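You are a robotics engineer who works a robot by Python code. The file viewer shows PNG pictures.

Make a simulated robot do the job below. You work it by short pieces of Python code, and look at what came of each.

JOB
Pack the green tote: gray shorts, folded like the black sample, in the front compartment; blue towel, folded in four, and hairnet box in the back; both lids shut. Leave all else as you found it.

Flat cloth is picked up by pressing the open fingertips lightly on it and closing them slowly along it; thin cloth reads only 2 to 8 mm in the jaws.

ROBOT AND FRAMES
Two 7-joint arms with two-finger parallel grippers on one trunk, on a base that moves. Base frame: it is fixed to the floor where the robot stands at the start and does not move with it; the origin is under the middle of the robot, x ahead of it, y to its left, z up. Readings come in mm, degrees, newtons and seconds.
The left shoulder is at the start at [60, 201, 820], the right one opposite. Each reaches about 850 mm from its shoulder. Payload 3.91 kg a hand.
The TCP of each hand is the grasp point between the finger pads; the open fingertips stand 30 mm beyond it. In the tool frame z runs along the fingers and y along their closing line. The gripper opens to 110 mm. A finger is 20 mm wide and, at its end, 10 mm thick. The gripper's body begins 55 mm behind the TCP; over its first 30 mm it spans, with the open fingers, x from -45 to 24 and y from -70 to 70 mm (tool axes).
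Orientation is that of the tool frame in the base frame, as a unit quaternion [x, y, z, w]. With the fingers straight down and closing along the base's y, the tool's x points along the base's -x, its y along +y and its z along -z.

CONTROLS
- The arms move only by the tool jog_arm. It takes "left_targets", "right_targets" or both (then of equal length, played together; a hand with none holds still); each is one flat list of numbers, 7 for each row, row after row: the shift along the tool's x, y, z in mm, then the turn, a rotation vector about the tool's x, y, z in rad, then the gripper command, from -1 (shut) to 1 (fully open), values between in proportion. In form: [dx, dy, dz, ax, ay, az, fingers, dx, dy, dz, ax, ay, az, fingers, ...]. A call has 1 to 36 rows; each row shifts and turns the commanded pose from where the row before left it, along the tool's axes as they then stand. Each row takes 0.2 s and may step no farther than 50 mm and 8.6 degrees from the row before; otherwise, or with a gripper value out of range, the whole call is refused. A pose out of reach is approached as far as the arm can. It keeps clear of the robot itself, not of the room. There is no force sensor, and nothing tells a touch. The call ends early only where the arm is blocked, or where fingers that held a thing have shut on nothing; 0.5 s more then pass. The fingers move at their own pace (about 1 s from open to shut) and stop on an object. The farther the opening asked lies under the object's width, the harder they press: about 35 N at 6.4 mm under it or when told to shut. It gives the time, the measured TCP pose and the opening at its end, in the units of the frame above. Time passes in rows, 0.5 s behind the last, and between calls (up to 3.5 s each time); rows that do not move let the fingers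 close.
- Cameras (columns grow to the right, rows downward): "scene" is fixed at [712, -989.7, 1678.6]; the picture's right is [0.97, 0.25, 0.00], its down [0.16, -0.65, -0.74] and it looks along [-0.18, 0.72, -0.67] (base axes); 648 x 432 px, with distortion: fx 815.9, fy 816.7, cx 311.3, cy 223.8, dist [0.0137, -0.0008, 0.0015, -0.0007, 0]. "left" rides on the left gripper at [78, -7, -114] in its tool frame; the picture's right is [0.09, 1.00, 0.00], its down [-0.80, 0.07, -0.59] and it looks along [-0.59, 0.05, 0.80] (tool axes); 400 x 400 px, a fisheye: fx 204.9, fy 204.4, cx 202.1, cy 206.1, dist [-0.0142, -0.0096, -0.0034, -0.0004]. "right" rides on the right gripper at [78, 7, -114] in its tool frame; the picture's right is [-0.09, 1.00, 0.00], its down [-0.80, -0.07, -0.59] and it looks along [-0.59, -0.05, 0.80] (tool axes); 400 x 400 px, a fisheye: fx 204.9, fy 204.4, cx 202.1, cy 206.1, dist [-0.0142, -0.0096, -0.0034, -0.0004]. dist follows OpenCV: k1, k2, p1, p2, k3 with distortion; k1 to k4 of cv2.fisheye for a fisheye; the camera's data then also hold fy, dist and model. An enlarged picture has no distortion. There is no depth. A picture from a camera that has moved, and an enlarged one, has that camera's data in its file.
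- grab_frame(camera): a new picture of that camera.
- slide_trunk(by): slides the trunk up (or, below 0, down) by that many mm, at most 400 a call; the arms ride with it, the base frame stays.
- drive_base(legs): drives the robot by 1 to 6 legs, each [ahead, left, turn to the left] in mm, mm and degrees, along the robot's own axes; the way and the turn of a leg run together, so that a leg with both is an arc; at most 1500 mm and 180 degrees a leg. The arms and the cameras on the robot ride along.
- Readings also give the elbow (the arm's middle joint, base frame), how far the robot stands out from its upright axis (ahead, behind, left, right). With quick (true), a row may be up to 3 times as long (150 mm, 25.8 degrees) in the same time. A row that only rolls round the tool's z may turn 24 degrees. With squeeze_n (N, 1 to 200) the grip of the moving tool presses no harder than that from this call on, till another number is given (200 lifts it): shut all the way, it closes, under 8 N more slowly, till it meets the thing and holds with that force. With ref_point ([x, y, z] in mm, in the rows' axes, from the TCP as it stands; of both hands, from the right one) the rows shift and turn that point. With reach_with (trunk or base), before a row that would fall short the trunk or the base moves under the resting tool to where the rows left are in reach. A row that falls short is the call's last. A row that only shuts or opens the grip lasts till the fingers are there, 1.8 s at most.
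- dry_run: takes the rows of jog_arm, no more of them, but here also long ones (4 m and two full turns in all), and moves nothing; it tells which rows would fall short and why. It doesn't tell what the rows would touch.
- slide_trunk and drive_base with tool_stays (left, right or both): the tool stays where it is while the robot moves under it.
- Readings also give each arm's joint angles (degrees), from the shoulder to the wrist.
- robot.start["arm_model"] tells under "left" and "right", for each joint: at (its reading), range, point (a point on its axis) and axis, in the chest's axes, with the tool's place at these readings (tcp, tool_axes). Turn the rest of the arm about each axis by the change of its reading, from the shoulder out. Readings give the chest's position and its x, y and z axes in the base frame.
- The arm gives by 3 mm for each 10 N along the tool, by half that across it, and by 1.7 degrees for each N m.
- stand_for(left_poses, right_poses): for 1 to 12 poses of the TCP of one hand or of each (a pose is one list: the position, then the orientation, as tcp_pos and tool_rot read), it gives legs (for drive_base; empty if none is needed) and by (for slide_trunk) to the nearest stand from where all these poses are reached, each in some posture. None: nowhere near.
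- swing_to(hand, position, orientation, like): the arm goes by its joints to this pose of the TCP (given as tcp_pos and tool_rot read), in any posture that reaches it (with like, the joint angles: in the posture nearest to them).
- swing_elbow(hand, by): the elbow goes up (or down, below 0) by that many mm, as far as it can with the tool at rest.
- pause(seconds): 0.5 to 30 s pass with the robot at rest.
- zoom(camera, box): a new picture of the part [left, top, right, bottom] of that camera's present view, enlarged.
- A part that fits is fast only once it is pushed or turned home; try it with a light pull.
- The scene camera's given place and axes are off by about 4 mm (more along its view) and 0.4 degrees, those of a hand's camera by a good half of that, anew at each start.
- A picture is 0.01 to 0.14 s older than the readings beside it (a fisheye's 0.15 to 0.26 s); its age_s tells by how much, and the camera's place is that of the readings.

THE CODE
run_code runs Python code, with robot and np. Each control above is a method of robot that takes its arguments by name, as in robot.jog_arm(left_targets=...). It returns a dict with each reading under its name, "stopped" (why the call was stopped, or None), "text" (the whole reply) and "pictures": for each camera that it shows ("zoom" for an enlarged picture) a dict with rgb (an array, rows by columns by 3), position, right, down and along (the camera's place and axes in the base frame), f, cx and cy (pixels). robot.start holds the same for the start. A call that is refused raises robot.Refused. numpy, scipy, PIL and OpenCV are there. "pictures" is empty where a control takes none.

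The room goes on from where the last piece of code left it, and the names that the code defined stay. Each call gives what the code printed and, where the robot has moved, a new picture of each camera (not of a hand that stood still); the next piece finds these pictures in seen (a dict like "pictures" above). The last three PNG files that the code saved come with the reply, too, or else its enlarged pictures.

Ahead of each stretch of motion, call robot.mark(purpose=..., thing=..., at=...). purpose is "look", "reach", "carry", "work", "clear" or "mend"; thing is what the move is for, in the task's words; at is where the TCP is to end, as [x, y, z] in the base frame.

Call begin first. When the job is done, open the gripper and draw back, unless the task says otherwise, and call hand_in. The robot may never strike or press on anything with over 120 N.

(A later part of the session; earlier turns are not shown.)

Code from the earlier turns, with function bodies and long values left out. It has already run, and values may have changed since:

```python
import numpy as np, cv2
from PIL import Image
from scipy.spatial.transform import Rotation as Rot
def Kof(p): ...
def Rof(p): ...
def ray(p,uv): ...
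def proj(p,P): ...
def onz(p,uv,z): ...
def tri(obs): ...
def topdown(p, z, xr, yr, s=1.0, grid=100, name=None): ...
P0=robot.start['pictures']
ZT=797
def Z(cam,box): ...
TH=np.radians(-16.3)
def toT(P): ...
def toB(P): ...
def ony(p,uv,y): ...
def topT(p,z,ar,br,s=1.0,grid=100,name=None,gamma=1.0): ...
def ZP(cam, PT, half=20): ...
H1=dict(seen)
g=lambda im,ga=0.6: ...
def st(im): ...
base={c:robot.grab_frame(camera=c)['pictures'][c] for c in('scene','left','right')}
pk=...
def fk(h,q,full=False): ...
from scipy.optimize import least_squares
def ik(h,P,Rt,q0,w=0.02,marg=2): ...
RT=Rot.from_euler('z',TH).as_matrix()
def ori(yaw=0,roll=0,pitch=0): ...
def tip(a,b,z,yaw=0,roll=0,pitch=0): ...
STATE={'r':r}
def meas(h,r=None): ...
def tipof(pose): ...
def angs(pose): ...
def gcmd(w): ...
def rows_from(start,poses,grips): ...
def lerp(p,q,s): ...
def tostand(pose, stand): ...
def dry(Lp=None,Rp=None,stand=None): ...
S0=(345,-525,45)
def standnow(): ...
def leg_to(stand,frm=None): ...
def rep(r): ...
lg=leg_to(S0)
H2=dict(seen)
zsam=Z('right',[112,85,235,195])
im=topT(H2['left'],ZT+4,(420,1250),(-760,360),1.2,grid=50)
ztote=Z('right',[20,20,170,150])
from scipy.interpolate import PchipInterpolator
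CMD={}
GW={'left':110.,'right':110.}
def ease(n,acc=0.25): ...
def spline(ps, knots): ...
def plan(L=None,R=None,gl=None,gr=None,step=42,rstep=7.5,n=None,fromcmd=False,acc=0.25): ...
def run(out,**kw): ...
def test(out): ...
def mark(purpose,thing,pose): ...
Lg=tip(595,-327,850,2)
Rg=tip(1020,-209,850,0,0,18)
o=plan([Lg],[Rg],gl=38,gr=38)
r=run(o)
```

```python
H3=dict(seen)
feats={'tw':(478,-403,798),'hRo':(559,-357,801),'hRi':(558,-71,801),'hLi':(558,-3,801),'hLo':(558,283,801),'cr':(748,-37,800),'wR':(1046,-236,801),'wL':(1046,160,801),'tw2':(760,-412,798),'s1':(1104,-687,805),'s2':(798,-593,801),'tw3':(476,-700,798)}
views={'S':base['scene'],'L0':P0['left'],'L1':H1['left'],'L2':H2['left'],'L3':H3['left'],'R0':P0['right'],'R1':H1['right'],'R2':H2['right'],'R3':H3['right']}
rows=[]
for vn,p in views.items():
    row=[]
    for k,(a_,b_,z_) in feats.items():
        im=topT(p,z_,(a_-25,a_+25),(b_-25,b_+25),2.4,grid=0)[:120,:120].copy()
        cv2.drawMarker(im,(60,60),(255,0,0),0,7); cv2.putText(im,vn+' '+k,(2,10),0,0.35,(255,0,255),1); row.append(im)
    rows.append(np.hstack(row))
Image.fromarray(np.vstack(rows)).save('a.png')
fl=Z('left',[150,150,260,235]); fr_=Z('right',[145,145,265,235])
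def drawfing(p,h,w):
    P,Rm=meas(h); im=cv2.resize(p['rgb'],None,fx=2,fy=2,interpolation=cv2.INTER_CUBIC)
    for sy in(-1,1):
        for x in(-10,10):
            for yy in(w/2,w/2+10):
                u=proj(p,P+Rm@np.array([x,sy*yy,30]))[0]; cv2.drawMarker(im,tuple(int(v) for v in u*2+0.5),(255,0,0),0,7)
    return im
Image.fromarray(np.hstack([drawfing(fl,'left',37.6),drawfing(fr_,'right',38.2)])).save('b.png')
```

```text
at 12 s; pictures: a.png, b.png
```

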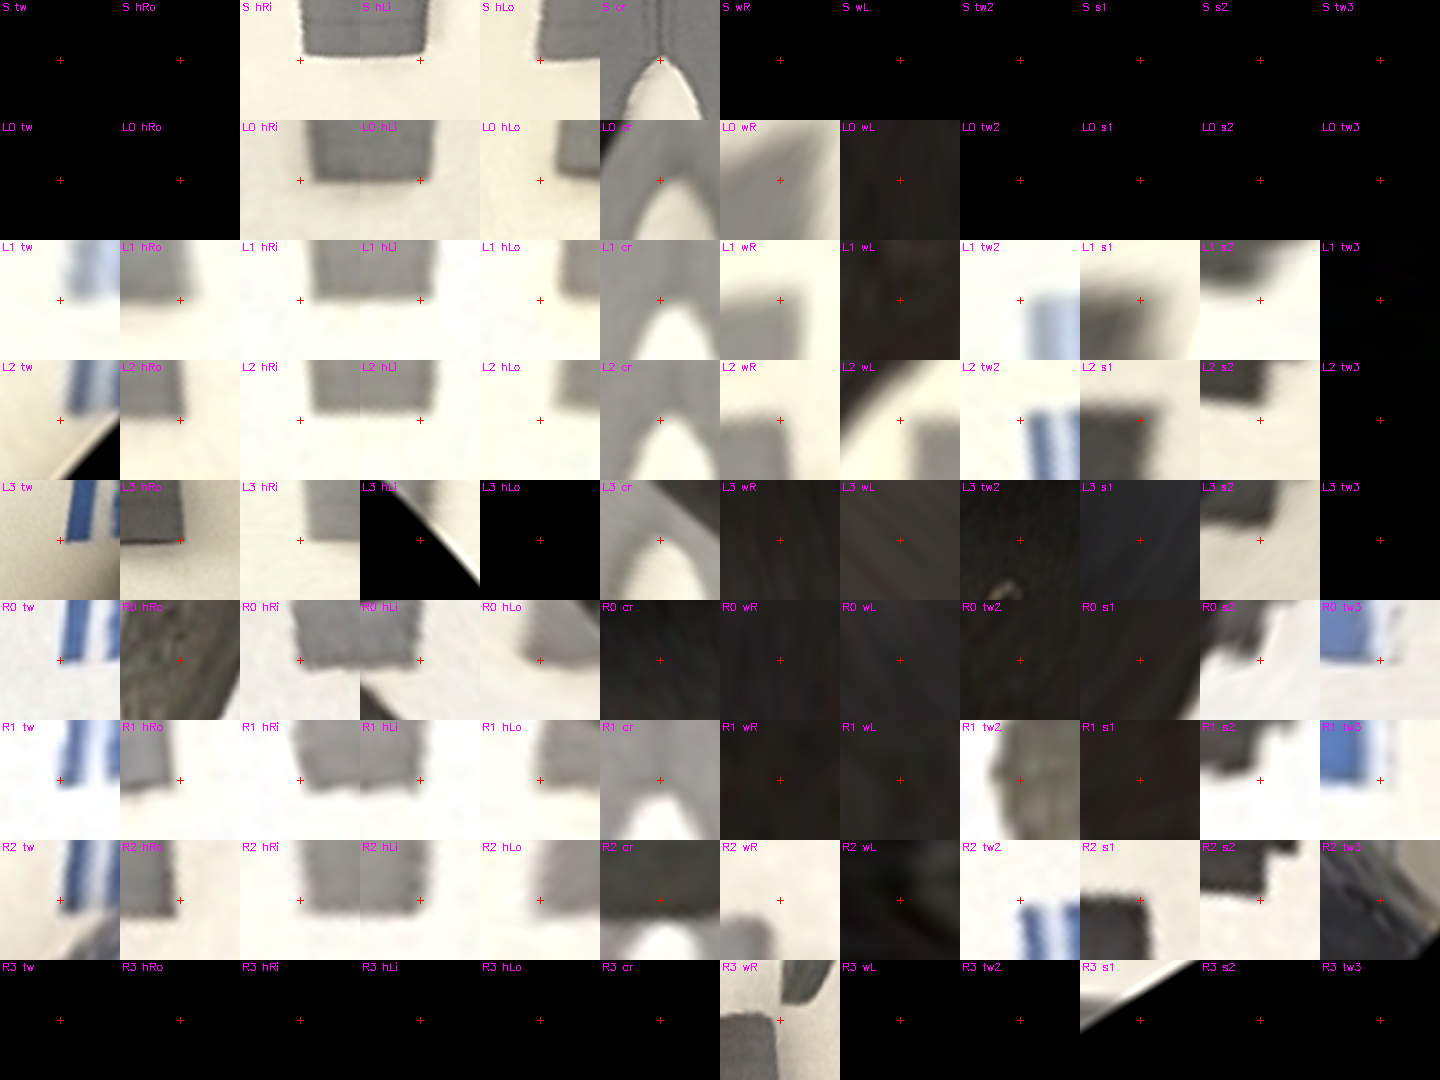

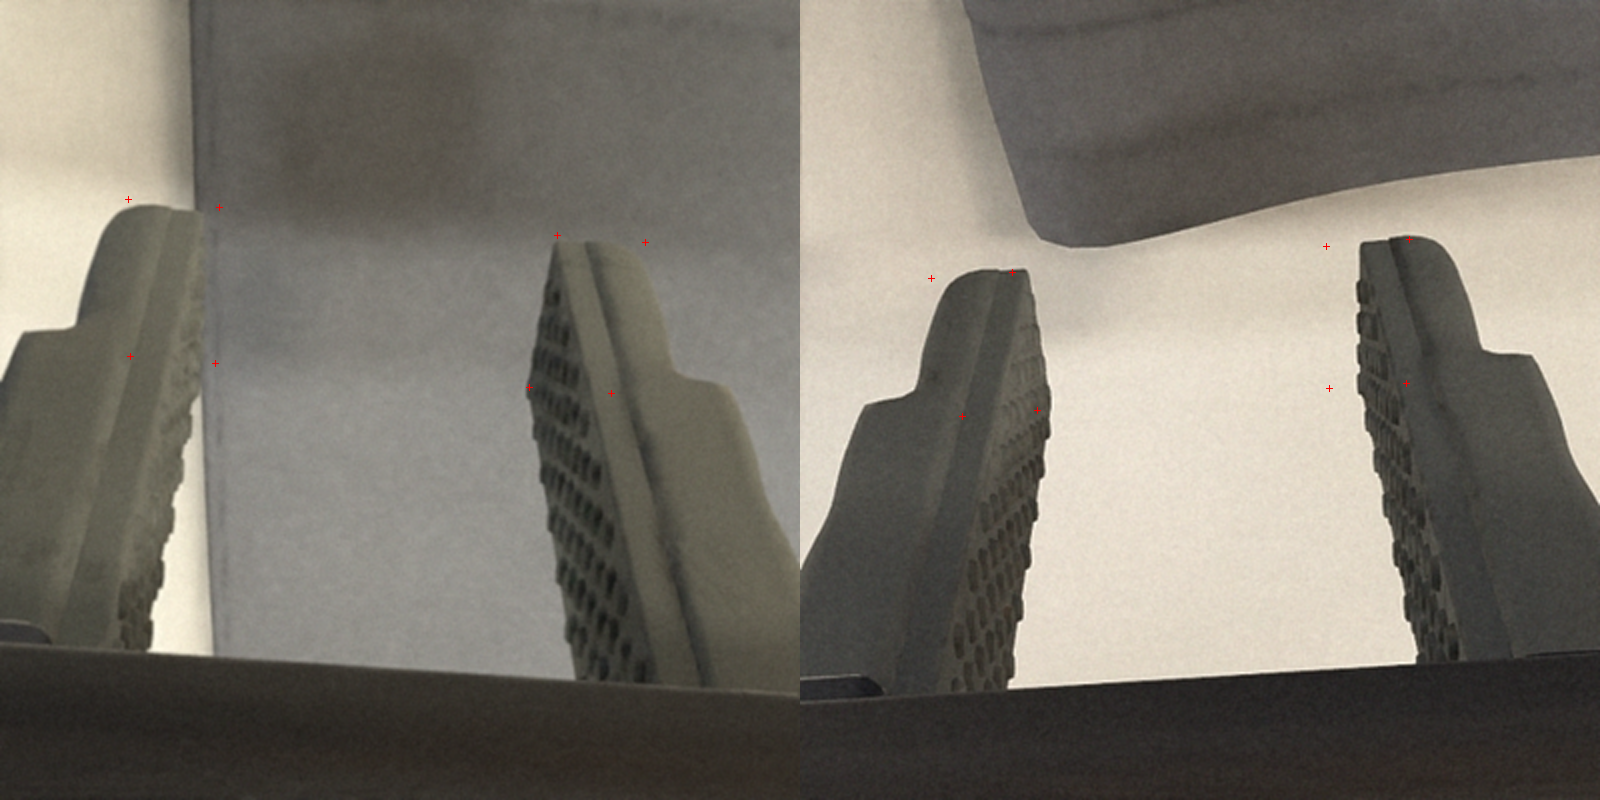

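```python
fk_=list(feats); vk=list(views)
G={'L0':{'hRi':(314,181),'hLi':(432,181),'hLo':(556,176),'cr':(677,183)},
'L2':{'tw':(68,416),'hRo':(186,418),'hRi':(313,413),'hLi':(432,413),'hLo':(553,408),'cr':(671,418),'wR':(785,420),'tw2':(1028,411),'s1':(1160,407),'s2':(1263,403)},
'L3':{'tw':(65,541),'hRo':(184,540),'hRi':(309,540),'cr':(662,533)},
'R0':{'tw':(61,661),'hRi':(300,670),'hLi':(414,668)},
'R2':{'tw':(60,913),'hRo':(177,917),'hRi':(303,913),'hLi':(424,912),'wR':(770,916),'tw2':(1019,905),'s1':(1146,898),'s2':(1264,895)},
'R3':{'wR':(774,1015)}}
obs=[]
for vn,d in G.items():
    for k,(u,v) in d.items():
        u-=120*fk_.index(k); v-=120*vk.index(vn); a_,b_,z_=feats[k]
        X=toB([a_-(v-60)/2.4,b_-(u-60)/2.4,z_]); p=views[vn]; d_=X-p['position']
        obs.append(({'L':'left','R':'right'}[vn[0]],p,k,d_/np.linalg.norm(d_),0.0025))
for k,d in pk.items():
    for c,ab in d.items():
        d_=toB([*ab,ZT])-base[c]['position']; obs.append((c,base[c],k,d_/np.linalg.norm(d_),0.0008 if c=='scene' else 0.0012))
feats['tc']=(449,323,797)
fo=[]
for h,p,w,uv in(('left',fl,37.6,[(204,211),(555,241),(203,368),(527,385)]),('right',fr_,38.2,[(227,269),(561,241),(250,405),(557,385)])):
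    P,Rm=meas(h)
    for (x,sy),u in zip([(10,-1),(10,1),(-10,-1),(-10,1)],uv):
        fo.append((h,p,P+Rm@np.array([x,sy*w/2,30]),ray(p,[(np.array(u)-0.5)/2])[0],0.005))
names=sorted({o[2] for o in obs}); cams=['scene','left','right']
def res(x):
    C={c:x[6*i:6*i+6] for i,c in enumerate(cams)}; X={k:x[18+3*i:21+3*i] for i,k in enumerate(names)}
    out=[]
    for c in cams: out+=list(C[c][:3]/(4 if c=='scene' else 2.3))+list(C[c][3:]/np.radians(0.4 if c=='scene' else 0.25))
    for c,p,k,d_,s in obs+fo:
        Rc=Rof(p).T; Xp=toB(X[k]) if isinstance(k,str) else k
        e=Xp-(p['position']+Rc@C[c][:3]); e/=np.linalg.norm(e)
        dd=Rc@Rot.from_rotvec(C[c][3:]).as_matrix()@Rc.T@d_
        out+=list((e-dd)/s)
    return np.array(out)
x0=np.r_[np.zeros(18),np.concatenate([feats[k] for k in names])].astype(float)
sol=least_squares(res,x0,loss='soft_l1',x_scale='jac'); x=sol.x; cov=np.sqrt(np.diag(np.linalg.inv(sol.jac.T@sol.jac)))
CAL={c:x[6*i:6*i+6].copy() for i,c in enumerate(cams)}
for c in cams: print(c,CAL[c][:3].round(1),np.degrees(CAL[c][3:]).round(2))
for i,k in enumerate(names): print(k,x[18+3*i:21+3*i].round(1),cov[18+3*i:21+3*i].round(1))
print(np.sqrt(np.mean(sol.fun**2)))
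def cal(p,c):
    q=dict(p); Rc=Rof(p).T; q['position']=p['position']+Rc@CAL[c][:3]; R2=Rc@Rot.from_rotvec(CAL[c][3:]).as_matrix()
    q['right'],q['down'],q['along']=R2.T; return q
a=topT(cal(H3['left'],'left'),801,(530,680),(-420,-250),4,grid=10); b=topT(cal(H3['right'],'right'),801,(930,1080),(-300,-130),4,grid=10)
Image.fromarray(np.hstack([a,b])).save('a.png')
```

```text
scene [-0.3 -0.1  0.5] [-0.11 -0.08  0.02]
left [ 0.9 -0.2  3.7] [ 0.08  0.03 -0.11]
right [-1.9 -0.5  5.7] [-0.06 -0.29  0.01]
cr [748.8 -39.8 797.5] [1.1 0.9 1.9]
hLi [559.9  -5.7 797.1] [1.  0.8 1.8]
hLo [560.1 277.8 801.8] [1.2 1.  2.5]
hRi [559.6 -73.5 797. ] [1.  0.8 1.8]
hRo [ 560.2 -357.5  800.8] [1.  0.7 2. ]
s1 [1108.7 -691.3  804.6] [3.8 2.6 5.5]
s2 [ 806.7 -595.7  794.1] [1.8 1.8 4.4]
tc [450.6 321.  793.8] [1.2 1.2 2.7]
tw [ 479.7 -404.3  795.6] [1.  0.8 1.9]
tw2 [ 764.3 -413.6  795.8] [1.5 1.4 4. ]
wR [1045.9 -235.5  803.9] [2.7 0.8 3. ]
0.559162378878776
at 12 s; pictures: a.png
```

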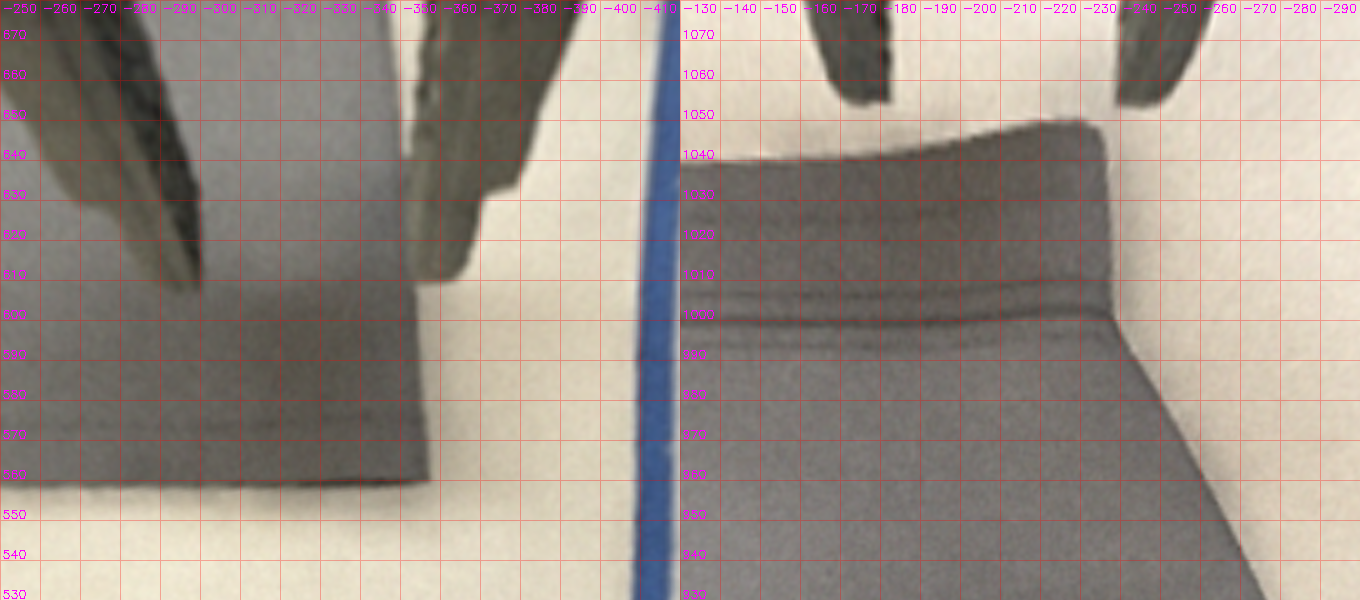

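```python
ZT=795
Lg=tip(595,-326.5,799,2); Rg=tip(1021,-209,801,0,0,12)
mark('reach','gray shorts',Lg)
o=plan([Lg],[Rg],step=14,fromcmd=True); r=run(o)
```

```text
rows 4
t 13.8 stopped None stand (np.float64(350.6), np.float64(-539.7), np.float64(45.3)) chest z 1119.6
left tip [ 594.4 -327.7  802.2] ang [ 2.   0.2 -0. ] w 37.8 q [-42.0, 62.5, -7.5, 114.8, -31.9, 17.8, 26.6] elb [ 505. -291. 1335.]
right tip [1020.4 -208.5  805.9] ang [ 0.1 -0.  12.2] w 38.2 q [3.7, 78.9, 2.4, 38.2, -36.7, 57.1, 58.8] elb [ 801. -434. 1174.]
left meas-cmd [-0.6 -1.2  3.2]
right meas-cmd [-0.6  0.5  4.9]
at 14 s; pictures: scene, right, left
```

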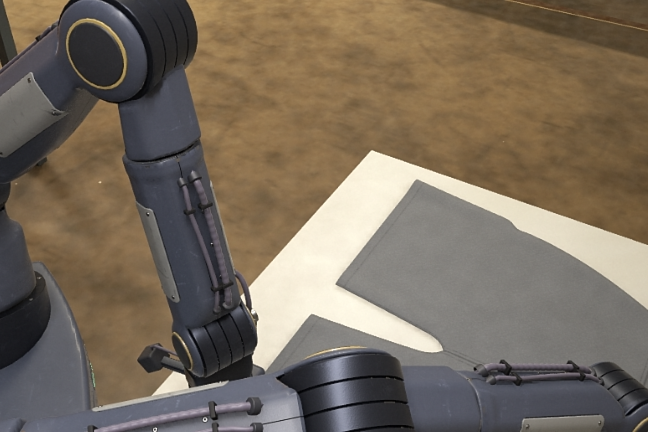

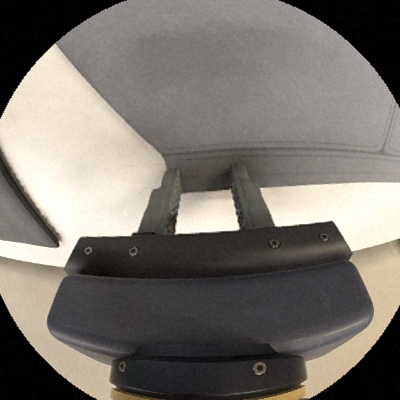

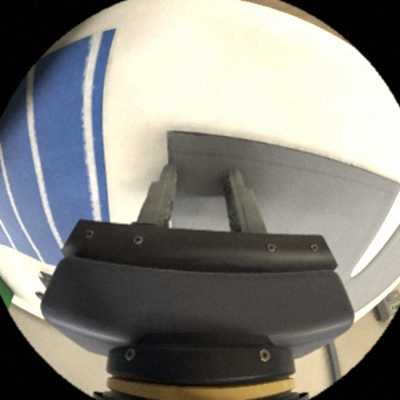

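```python
rr=robot.grab_frame(camera='left'); print(rr['text'])
def fz(box=[140,120,270,240],name='a.png',hands=('left','right'),ga=0.8):
    ps=[Z(h,box) for h in hands]
    Image.fromarray(np.hstack([cv2.resize(g(p['rgb'],ga),None,fx=2,fy=2,interpolation=cv2.INTER_CUBIC) for p in ps])).save(name); return ps
ps=fz()
for h,p in zip(('left','right'),ps):
    P,Rm=meas(h); print(h,(Rm.T@(p['position']-P)).round(1))
```

```text
taken
left [  78.1   -7.5 -114.5]
right [  77.4    7.2 -113.2]
at 14 s; pictures: a.png
```

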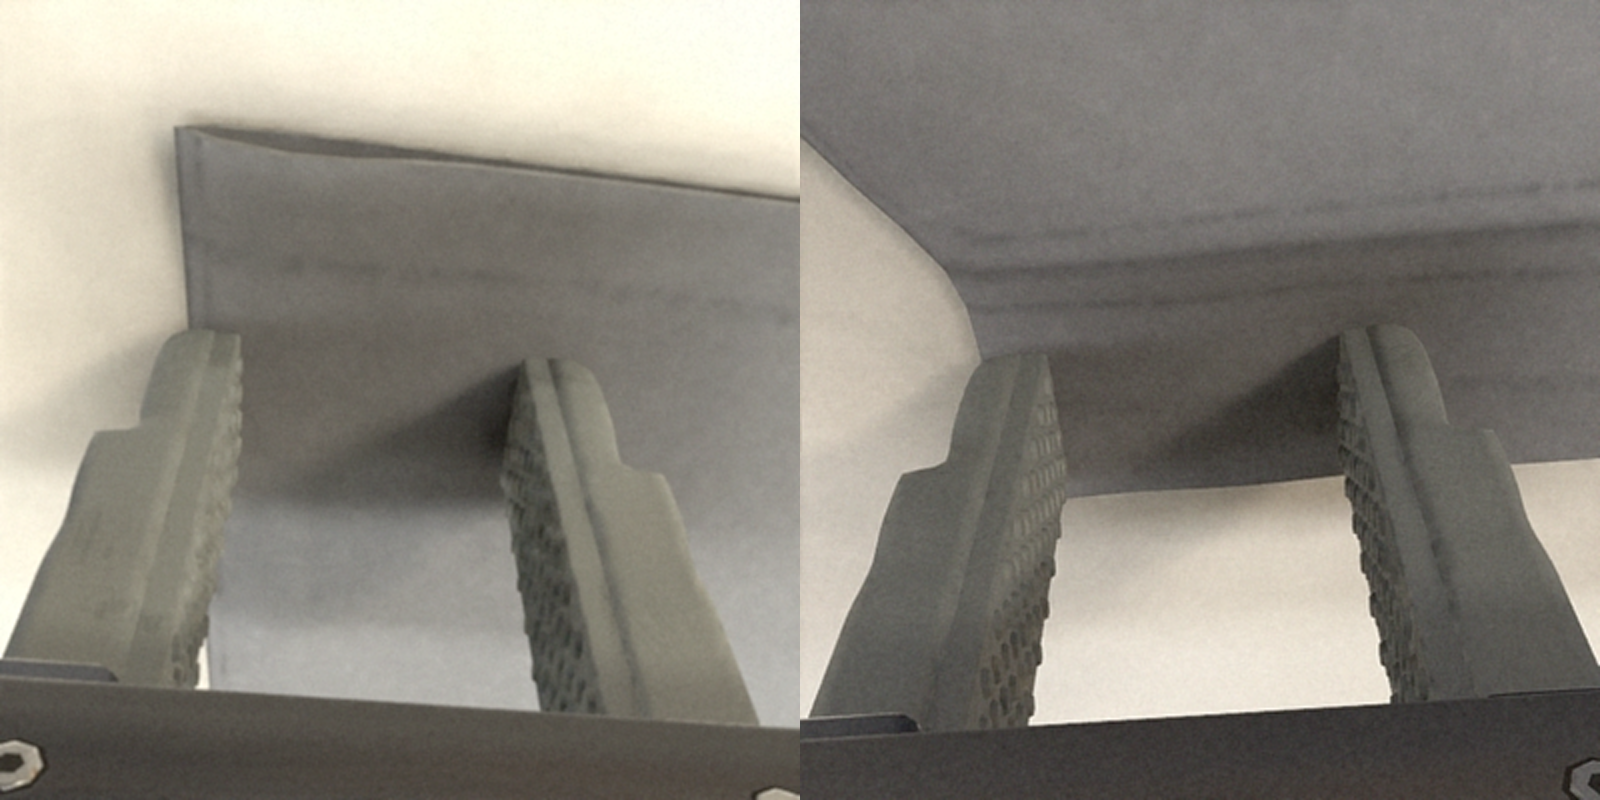

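```python
def shift(h,d):  # pose shifted in table axes, from the commanded pose
    return (CMD[h][0]+RT@np.array(d,float),CMD[h][1])
o=plan([shift('left',[0,0,-4])],[shift('right',[0,0,-4])],n=2,fromcmd=True); r=run(o)
ps=fz()
```

```text
rows 2
t 14.3 stopped None stand (np.float64(350.6), np.float64(-539.7), np.float64(45.3)) chest z 1119.8
left tip [ 594.3 -327.8  802. ] ang [ 2.   0.3 -0. ] w 37.8 q [-42.1, 62.7, -7.6, 114.6, -31.9, 17.9, 26.6] elb [ 506. -292. 1335.]
right tip [1020.6 -208.2  805.6] ang [ 0.1  0.1 12.2] w 38.2 q [3.7, 79.2, 2.4, 37.7, -36.6, 57.2, 58.6] elb [ 801. -434. 1172.]
left meas-cmd [-0.7 -1.3  7. ]
right meas-cmd [-0.4  0.8  8.6]
at 14 s; pictures: scene, a.png
```

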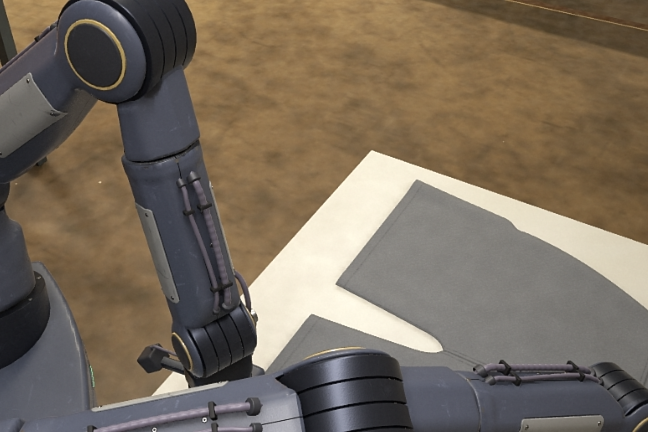

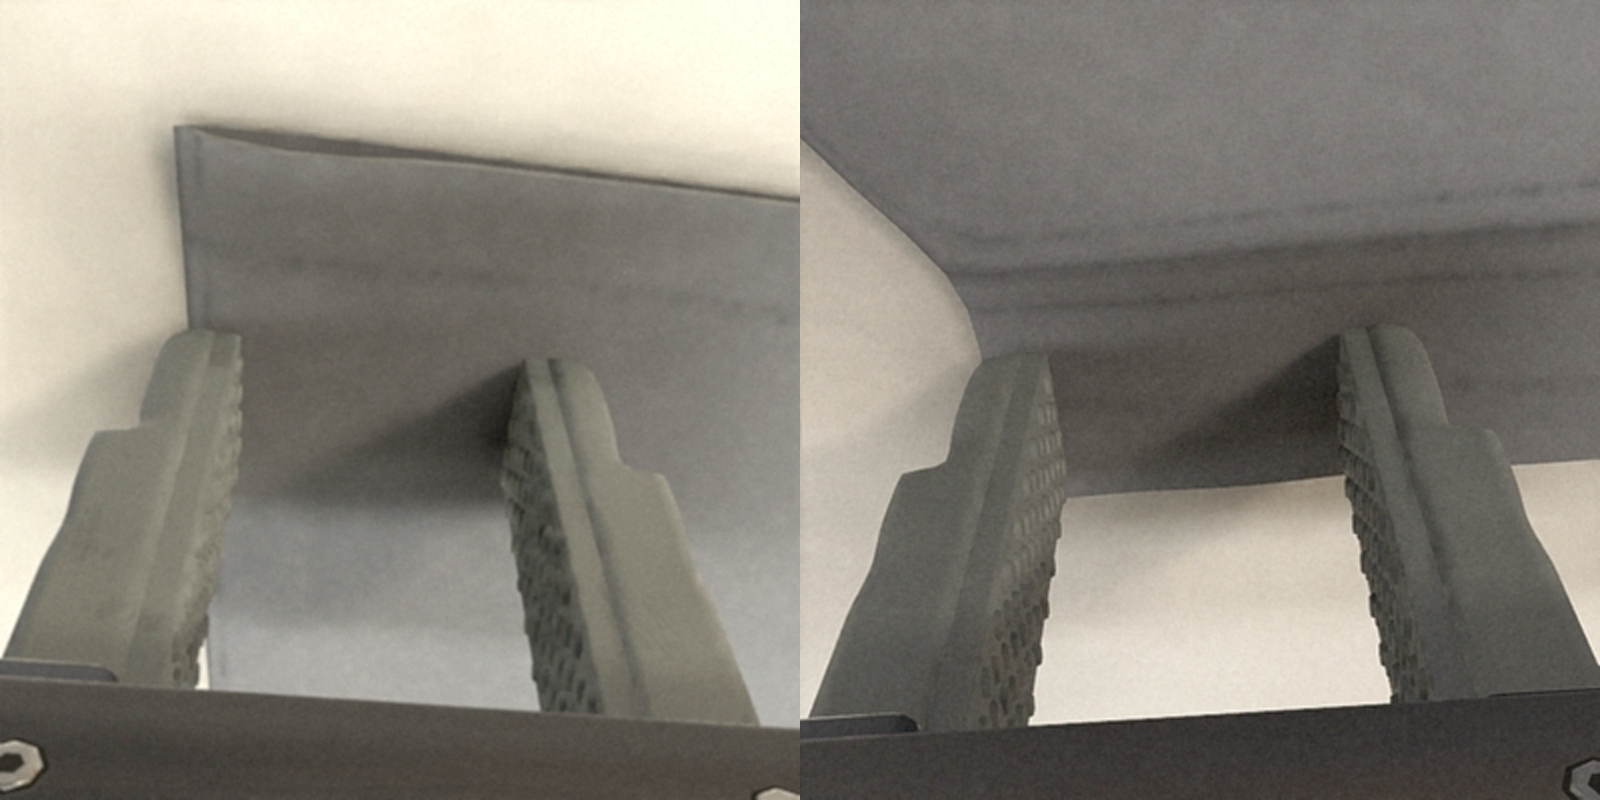

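```python
mark('work','gray shorts',CMD['left'])
o=plan([shift('left',[0,0,3])],[shift('right',[0,0,4.5])],n=1,fromcmd=True); r=run(o)
```

```text
rows 1
t 14.7 stopped None stand (np.float64(350.6), np.float64(-539.7), np.float64(45.3)) chest z 1119.3
left tip [ 594.3 -327.8  802.1] ang [ 2.   0.3 -0.2] w 37.8 q [-42.0, 62.6, -7.5, 114.6, -31.9, 18.1, 26.5] elb [ 505. -292. 1335.]
right tip [1020.6 -208.3  805.8] ang [ 0.1 -0.  12.2] w 38.2 q [3.6, 79.1, 2.4, 37.9, -36.6, 57.3, 58.6] elb [ 801. -434. 1172.]
left meas-cmd [-0.7 -1.3  4.1]
right meas-cmd [-0.4  0.7  4.3]
at 15 s; pictures: scene
```

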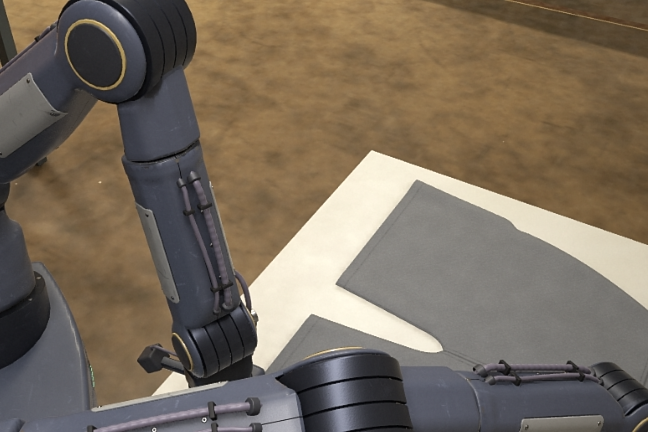

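```python
def pinch(dirs,w0,steps=None,frac=0.45,dz=0):
    # dirs: hand -> table-axes unit vector along which the TCP slides while closing
    ws=steps or list(np.linspace(w0,13,int(round((w0-13)/4.5))+1)[1:])+[0,0,0]
    out={}
    for h,d in dirs.items():
        lag=[w0]+list(ws[:-1]); ps=[shift(h,np.array(d,float)*(w0-max(w,4))*frac+[0,0,dz*(w0-w)/w0]) for w in lag]
        out[h]=(rows_from(CMD[h],ps,[gcmd(w) for w in ws]),0,ps)
    return out
r=run(pinch({'left':(0,1,0),'right':(0,1,0)},38))
ps=fz()
```

```text
rows 9
t 17.3 stopped None stand (np.float64(350.6), np.float64(-539.7), np.float64(45.3)) chest z 1119.4
left tip [ 596.  -313.6  802.2] ang [2.1 0.  0.2] w 6.5 q [-39.3, 61.9, -7.5, 114.4, -32.7, 18.1, 24.4] elb [ 502. -277. 1334.]
right tip [1020.7 -193.7  806.1] ang [ 0.1 -0.2 12. ] w 7.8 q [2.7, 82.4, 2.8, 31.3, -35.9, 60.7, 57.4] elb [ 795. -423. 1156.]
left meas-cmd [ 1.  -2.4  4.2]
right meas-cmd [-0.3 -0.   4.6]
at 17 s; pictures: scene, right, left, a.png
```

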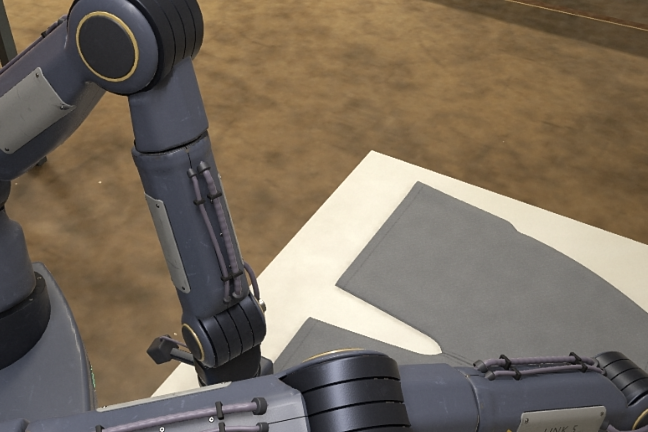

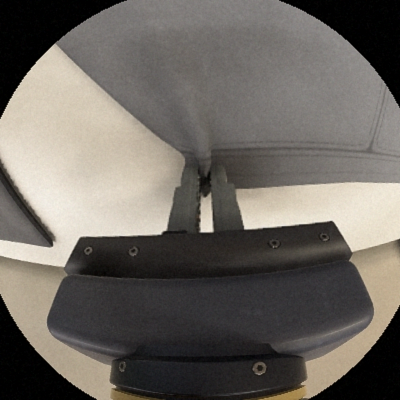

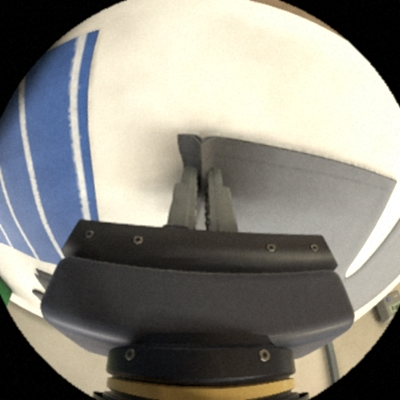

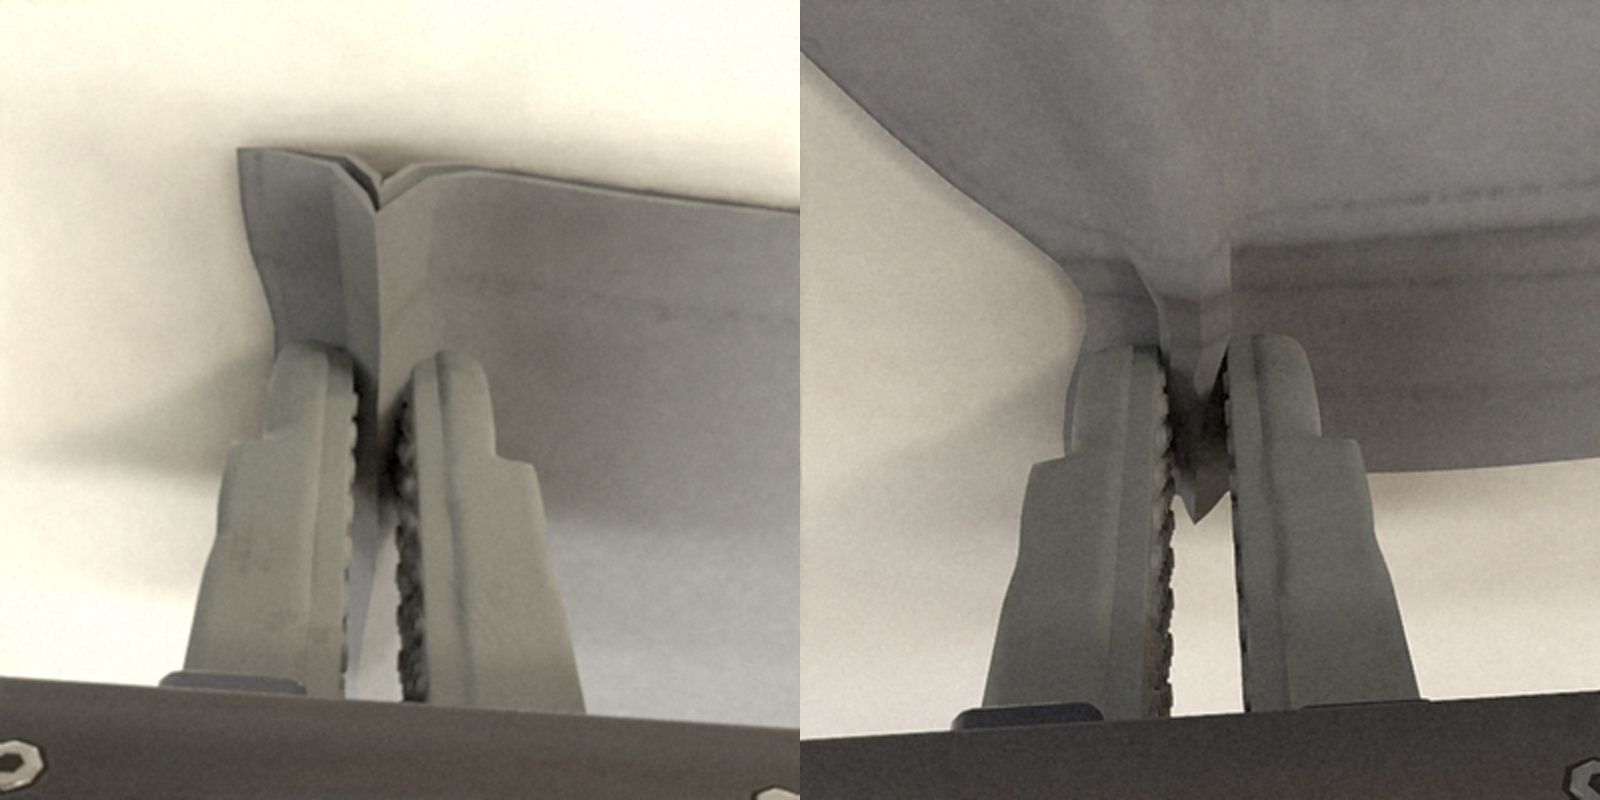

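```python
LA=tip(597,-108,995,0); RA=tip(1018,-89,904,0,25,14)
o=plan([LA],[RA],step=26,fromcmd=True); test(o)
mark('work','gray shorts',LA); r=run(o)
```

```text
dry 12 every row is in reach
rows 12
t 20.3 stopped None stand (np.float64(350.6), np.float64(-539.7), np.float64(45.3)) chest z 1119.3
left tip [ 596.3 -108.3  995.2] ang [-0.  -0.3  0. ] w 6.5 q [-11.5, 33.7, 3.4, 96.1, -24.9, 58.1, -15.9] elb [ 339. -180. 1397.]
right tip [1016.   -88.4  905.7] ang [ 0.2 25.1 13.9] w 4.4 q [1.5, 73.6, 10.5, 37.1, -29.7, 44.4, 58.9] elb [ 795. -438. 1206.]
left meas-cmd [-0.7 -0.3  0.2]
right meas-cmd [-2.   0.6  1.7]
at 20 s; pictures: scene, right, left
```

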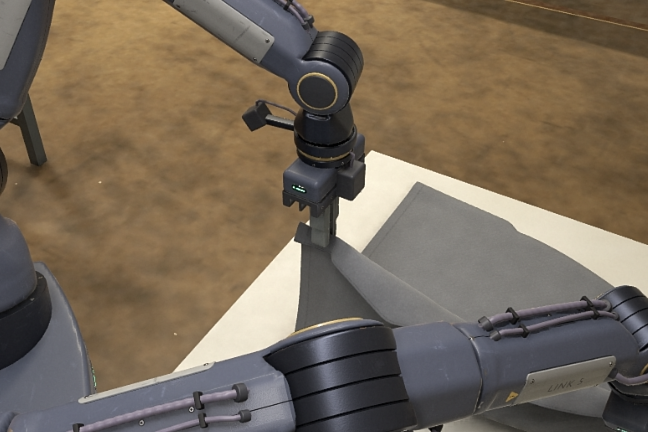

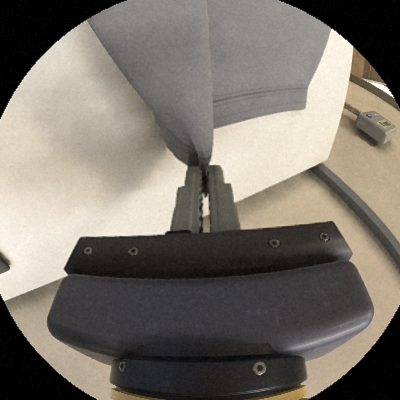

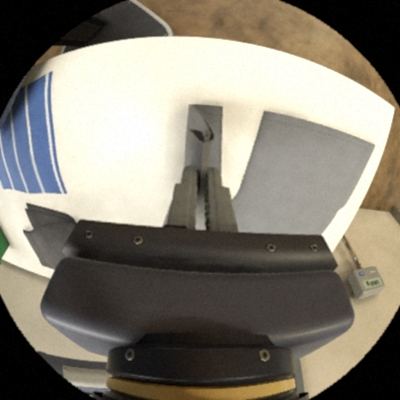

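```python
ps=fz([110,80,300,250],'a.png',ga=0.7)
zz=Z('scene',[270,190,648,432]); Image.fromarray(cv2.resize(g(zz['rgb'],0.8),None,fx=2,fy=2,interpolation=cv2.INTER_CUBIC)).save('b.png')
a=topT(cal(seen['left'],'left'),801,(450,1150),(-300,350),1.1,grid=50); b=topT(cal(seen['right'],'right'),801,(450,1150),(-300,350),1.1,grid=50)
Image.fromarray(np.hstack([a,b])).save('c.png')
```

```text
at 21 s; pictures: a.png, b.png, c.png
```

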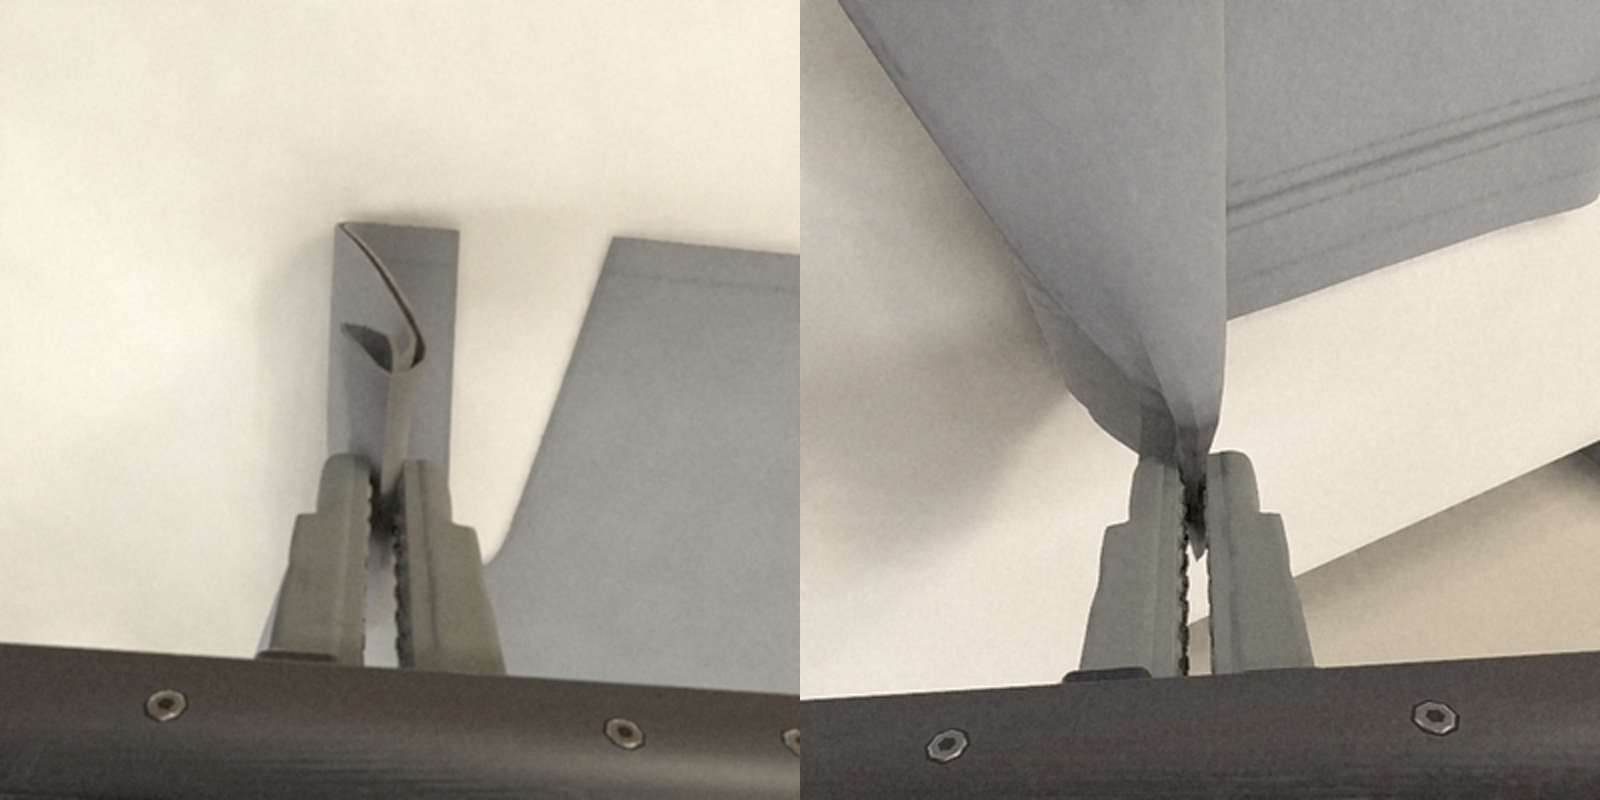

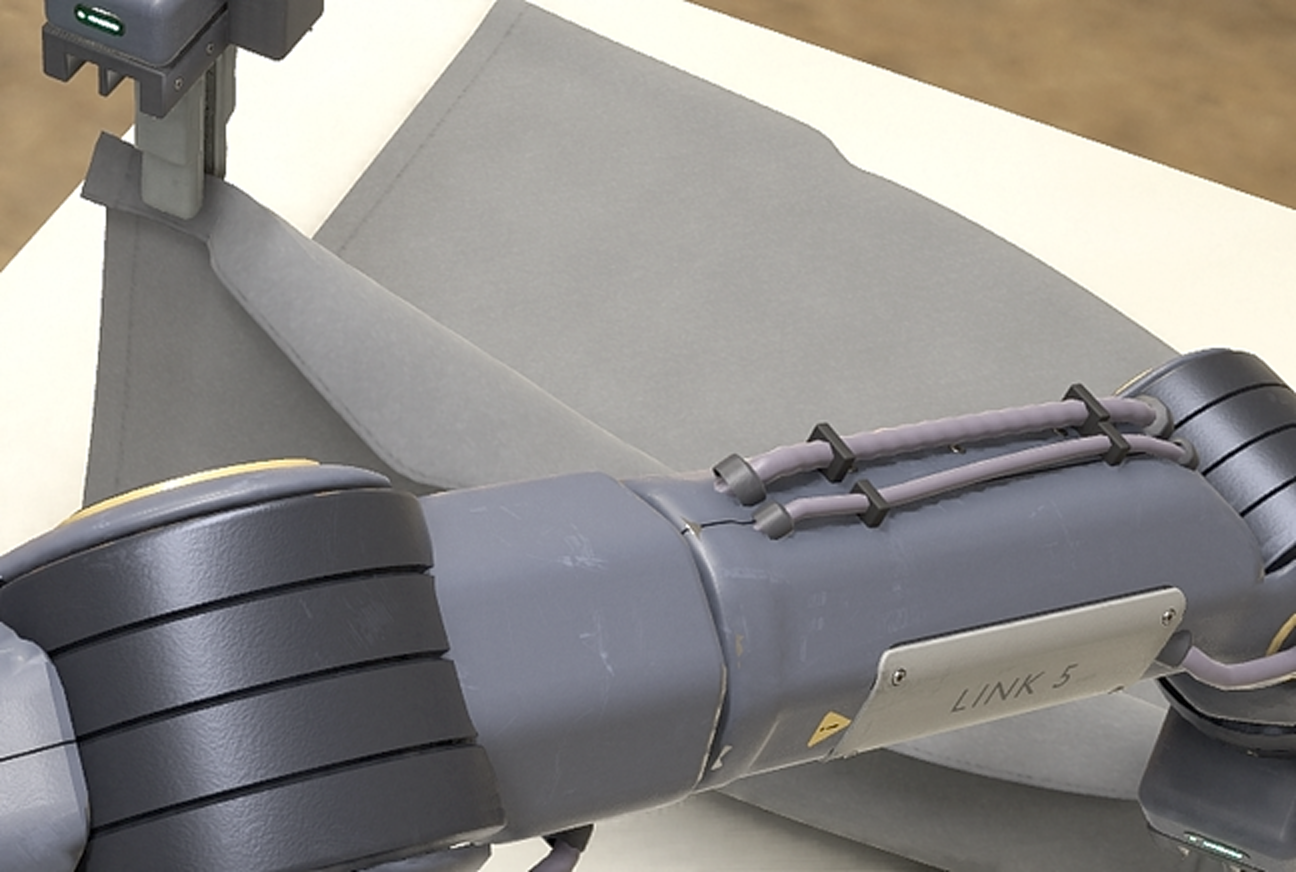

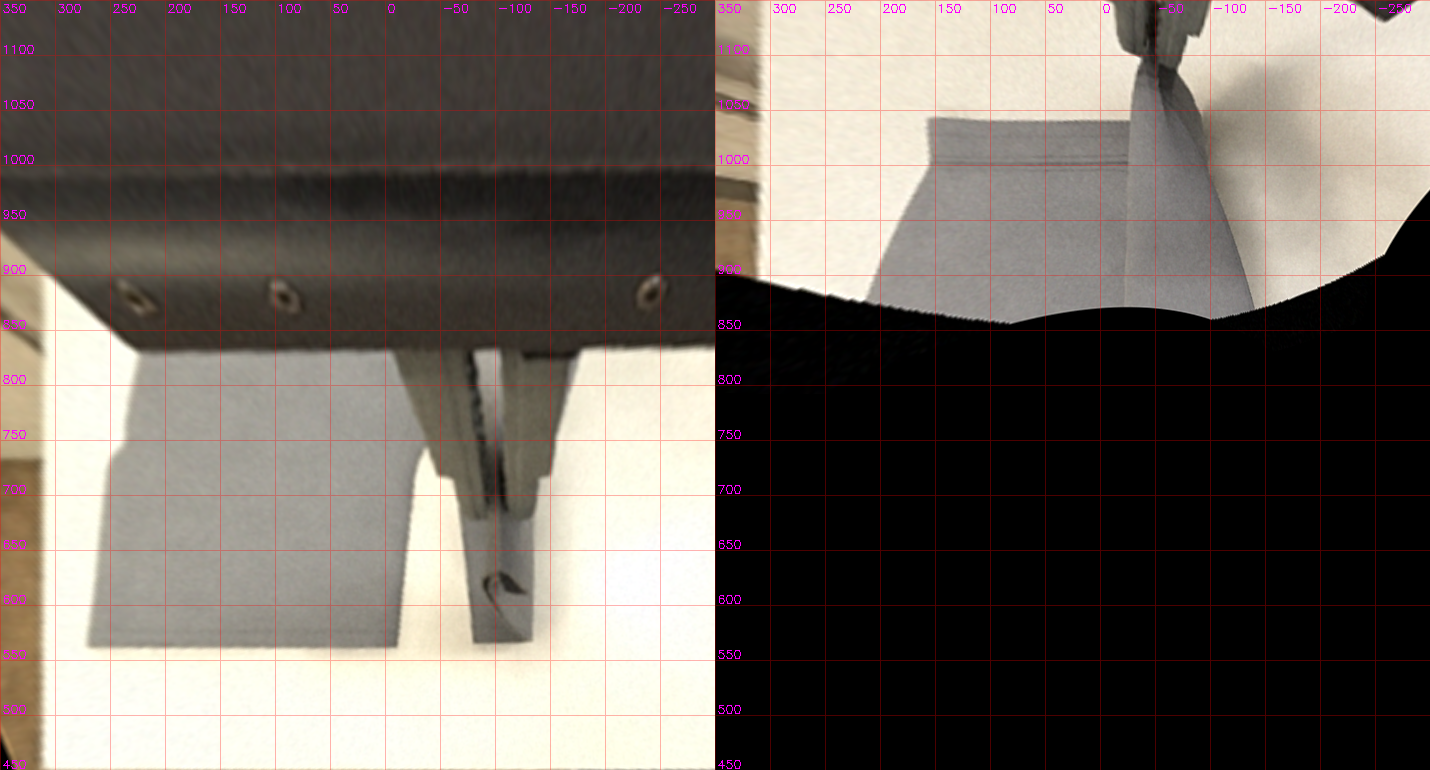

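```python
mark('work','gray shorts',tip(597,-8,995))
s=standnow(); lg=leg_to((s[0],s[1]+262,s[2])); print(lg)
r=robot.drive_base(legs=[lg],tool_stays='both'); rep(r)
if not r['stopped'] and r['left_gripper_width']>2 and r['right_gripper_width']>2:
    s=standnow(); lg=leg_to((s[0],s[1]+100,s[2]))
    r=robot.drive_base(legs=[lg]); rep(r)
```

```text
[186.22946215472402, 184.289412136352, 0.0]
t 26.9 stopped None stand (np.float64(356.1), np.float64(-281.7), np.float64(44.9)) chest z 1120.1
left tip [ 599.1 -111.   995.2] ang [-0.1 -0.4 -0.1] w 6.5 q [-42.4, 34.6, 9.7, 113.1, -22.8, 51.1, 23.5] elb [ 374.  -11. 1426.]
right tip [1019.5  -92.5  905. ] ang [ 0.  25.  13.9] w 4.4 q [30.9, 42.3, 16.3, 89.7, -31.3, 21.6, 47.8] elb [ 816. -379. 1315.]
t 28.6 stopped None stand (np.float64(356.2), np.float64(-182.6), np.float64(44.8)) chest z 1120.1
left tip [598.9  -8.4 995.1] ang [-0.  -0.4 -0.1] w 6.5 q [-42.4, 34.6, 9.7, 113.1, -22.8, 51.2, 23.5] elb [ 374.   90. 1426.]
right tip [1019.    11.3  905. ] ang [ 0.2 25.1 13.9] w 4.4 q [30.8, 42.3, 16.2, 89.7, -31.3, 21.6, 47.9] elb [ 816. -276. 1315.]
at 29 s; pictures: scene, right, left
```

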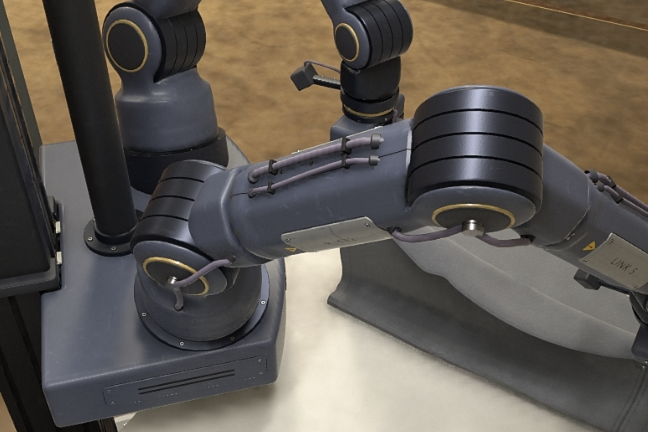

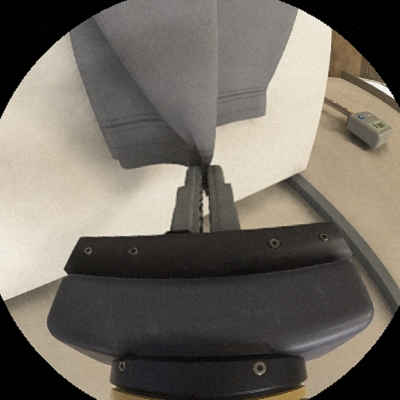

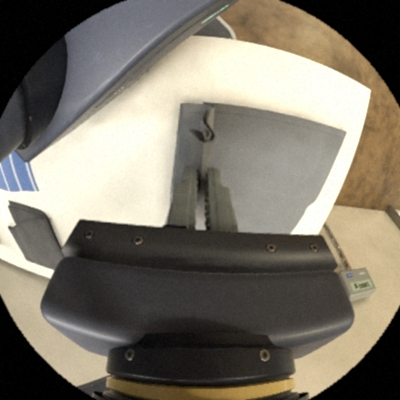

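```python
LE=tip(596,221,816,-2,-38); RE=tip(1018,106,817,0,-18,16)
o=plan([tip(597,112,895,-1,-18),LE],[tip(1018,58,853,0,3,15),RE],step=26); test(o)
mark('work','gray shorts',LE); r=run(o)
ps=fz([90,40,320,250],'a.png',ga=0.7)
```

```text
dry 13 every row is in reach
rows 13
t 33.8 stopped None stand (np.float64(356.1), np.float64(-182.5), np.float64(44.8)) chest z 1120.1
left tip [595.3 220.7 815.8] ang [ -2.1 -37.9  -0. ] w 6.1 q [15.9, 66.8, 17.1, 77.5, -12.1, 65.3, -39.5] elb [ 378.  308. 1216.]
right tip [1018.   106.2  817. ] ang [ -0.2 -17.6  16.1] w 4.4 q [-1.8, 80.3, -6.9, 38.0, -40.1, 68.6, 60.8] elb [ 783.  -48. 1177.]
left meas-cmd [-0.7 -0.3 -0.2]
right meas-cmd [0.  0.2 0. ]
at 34 s; pictures: scene, right, left, a.png
```

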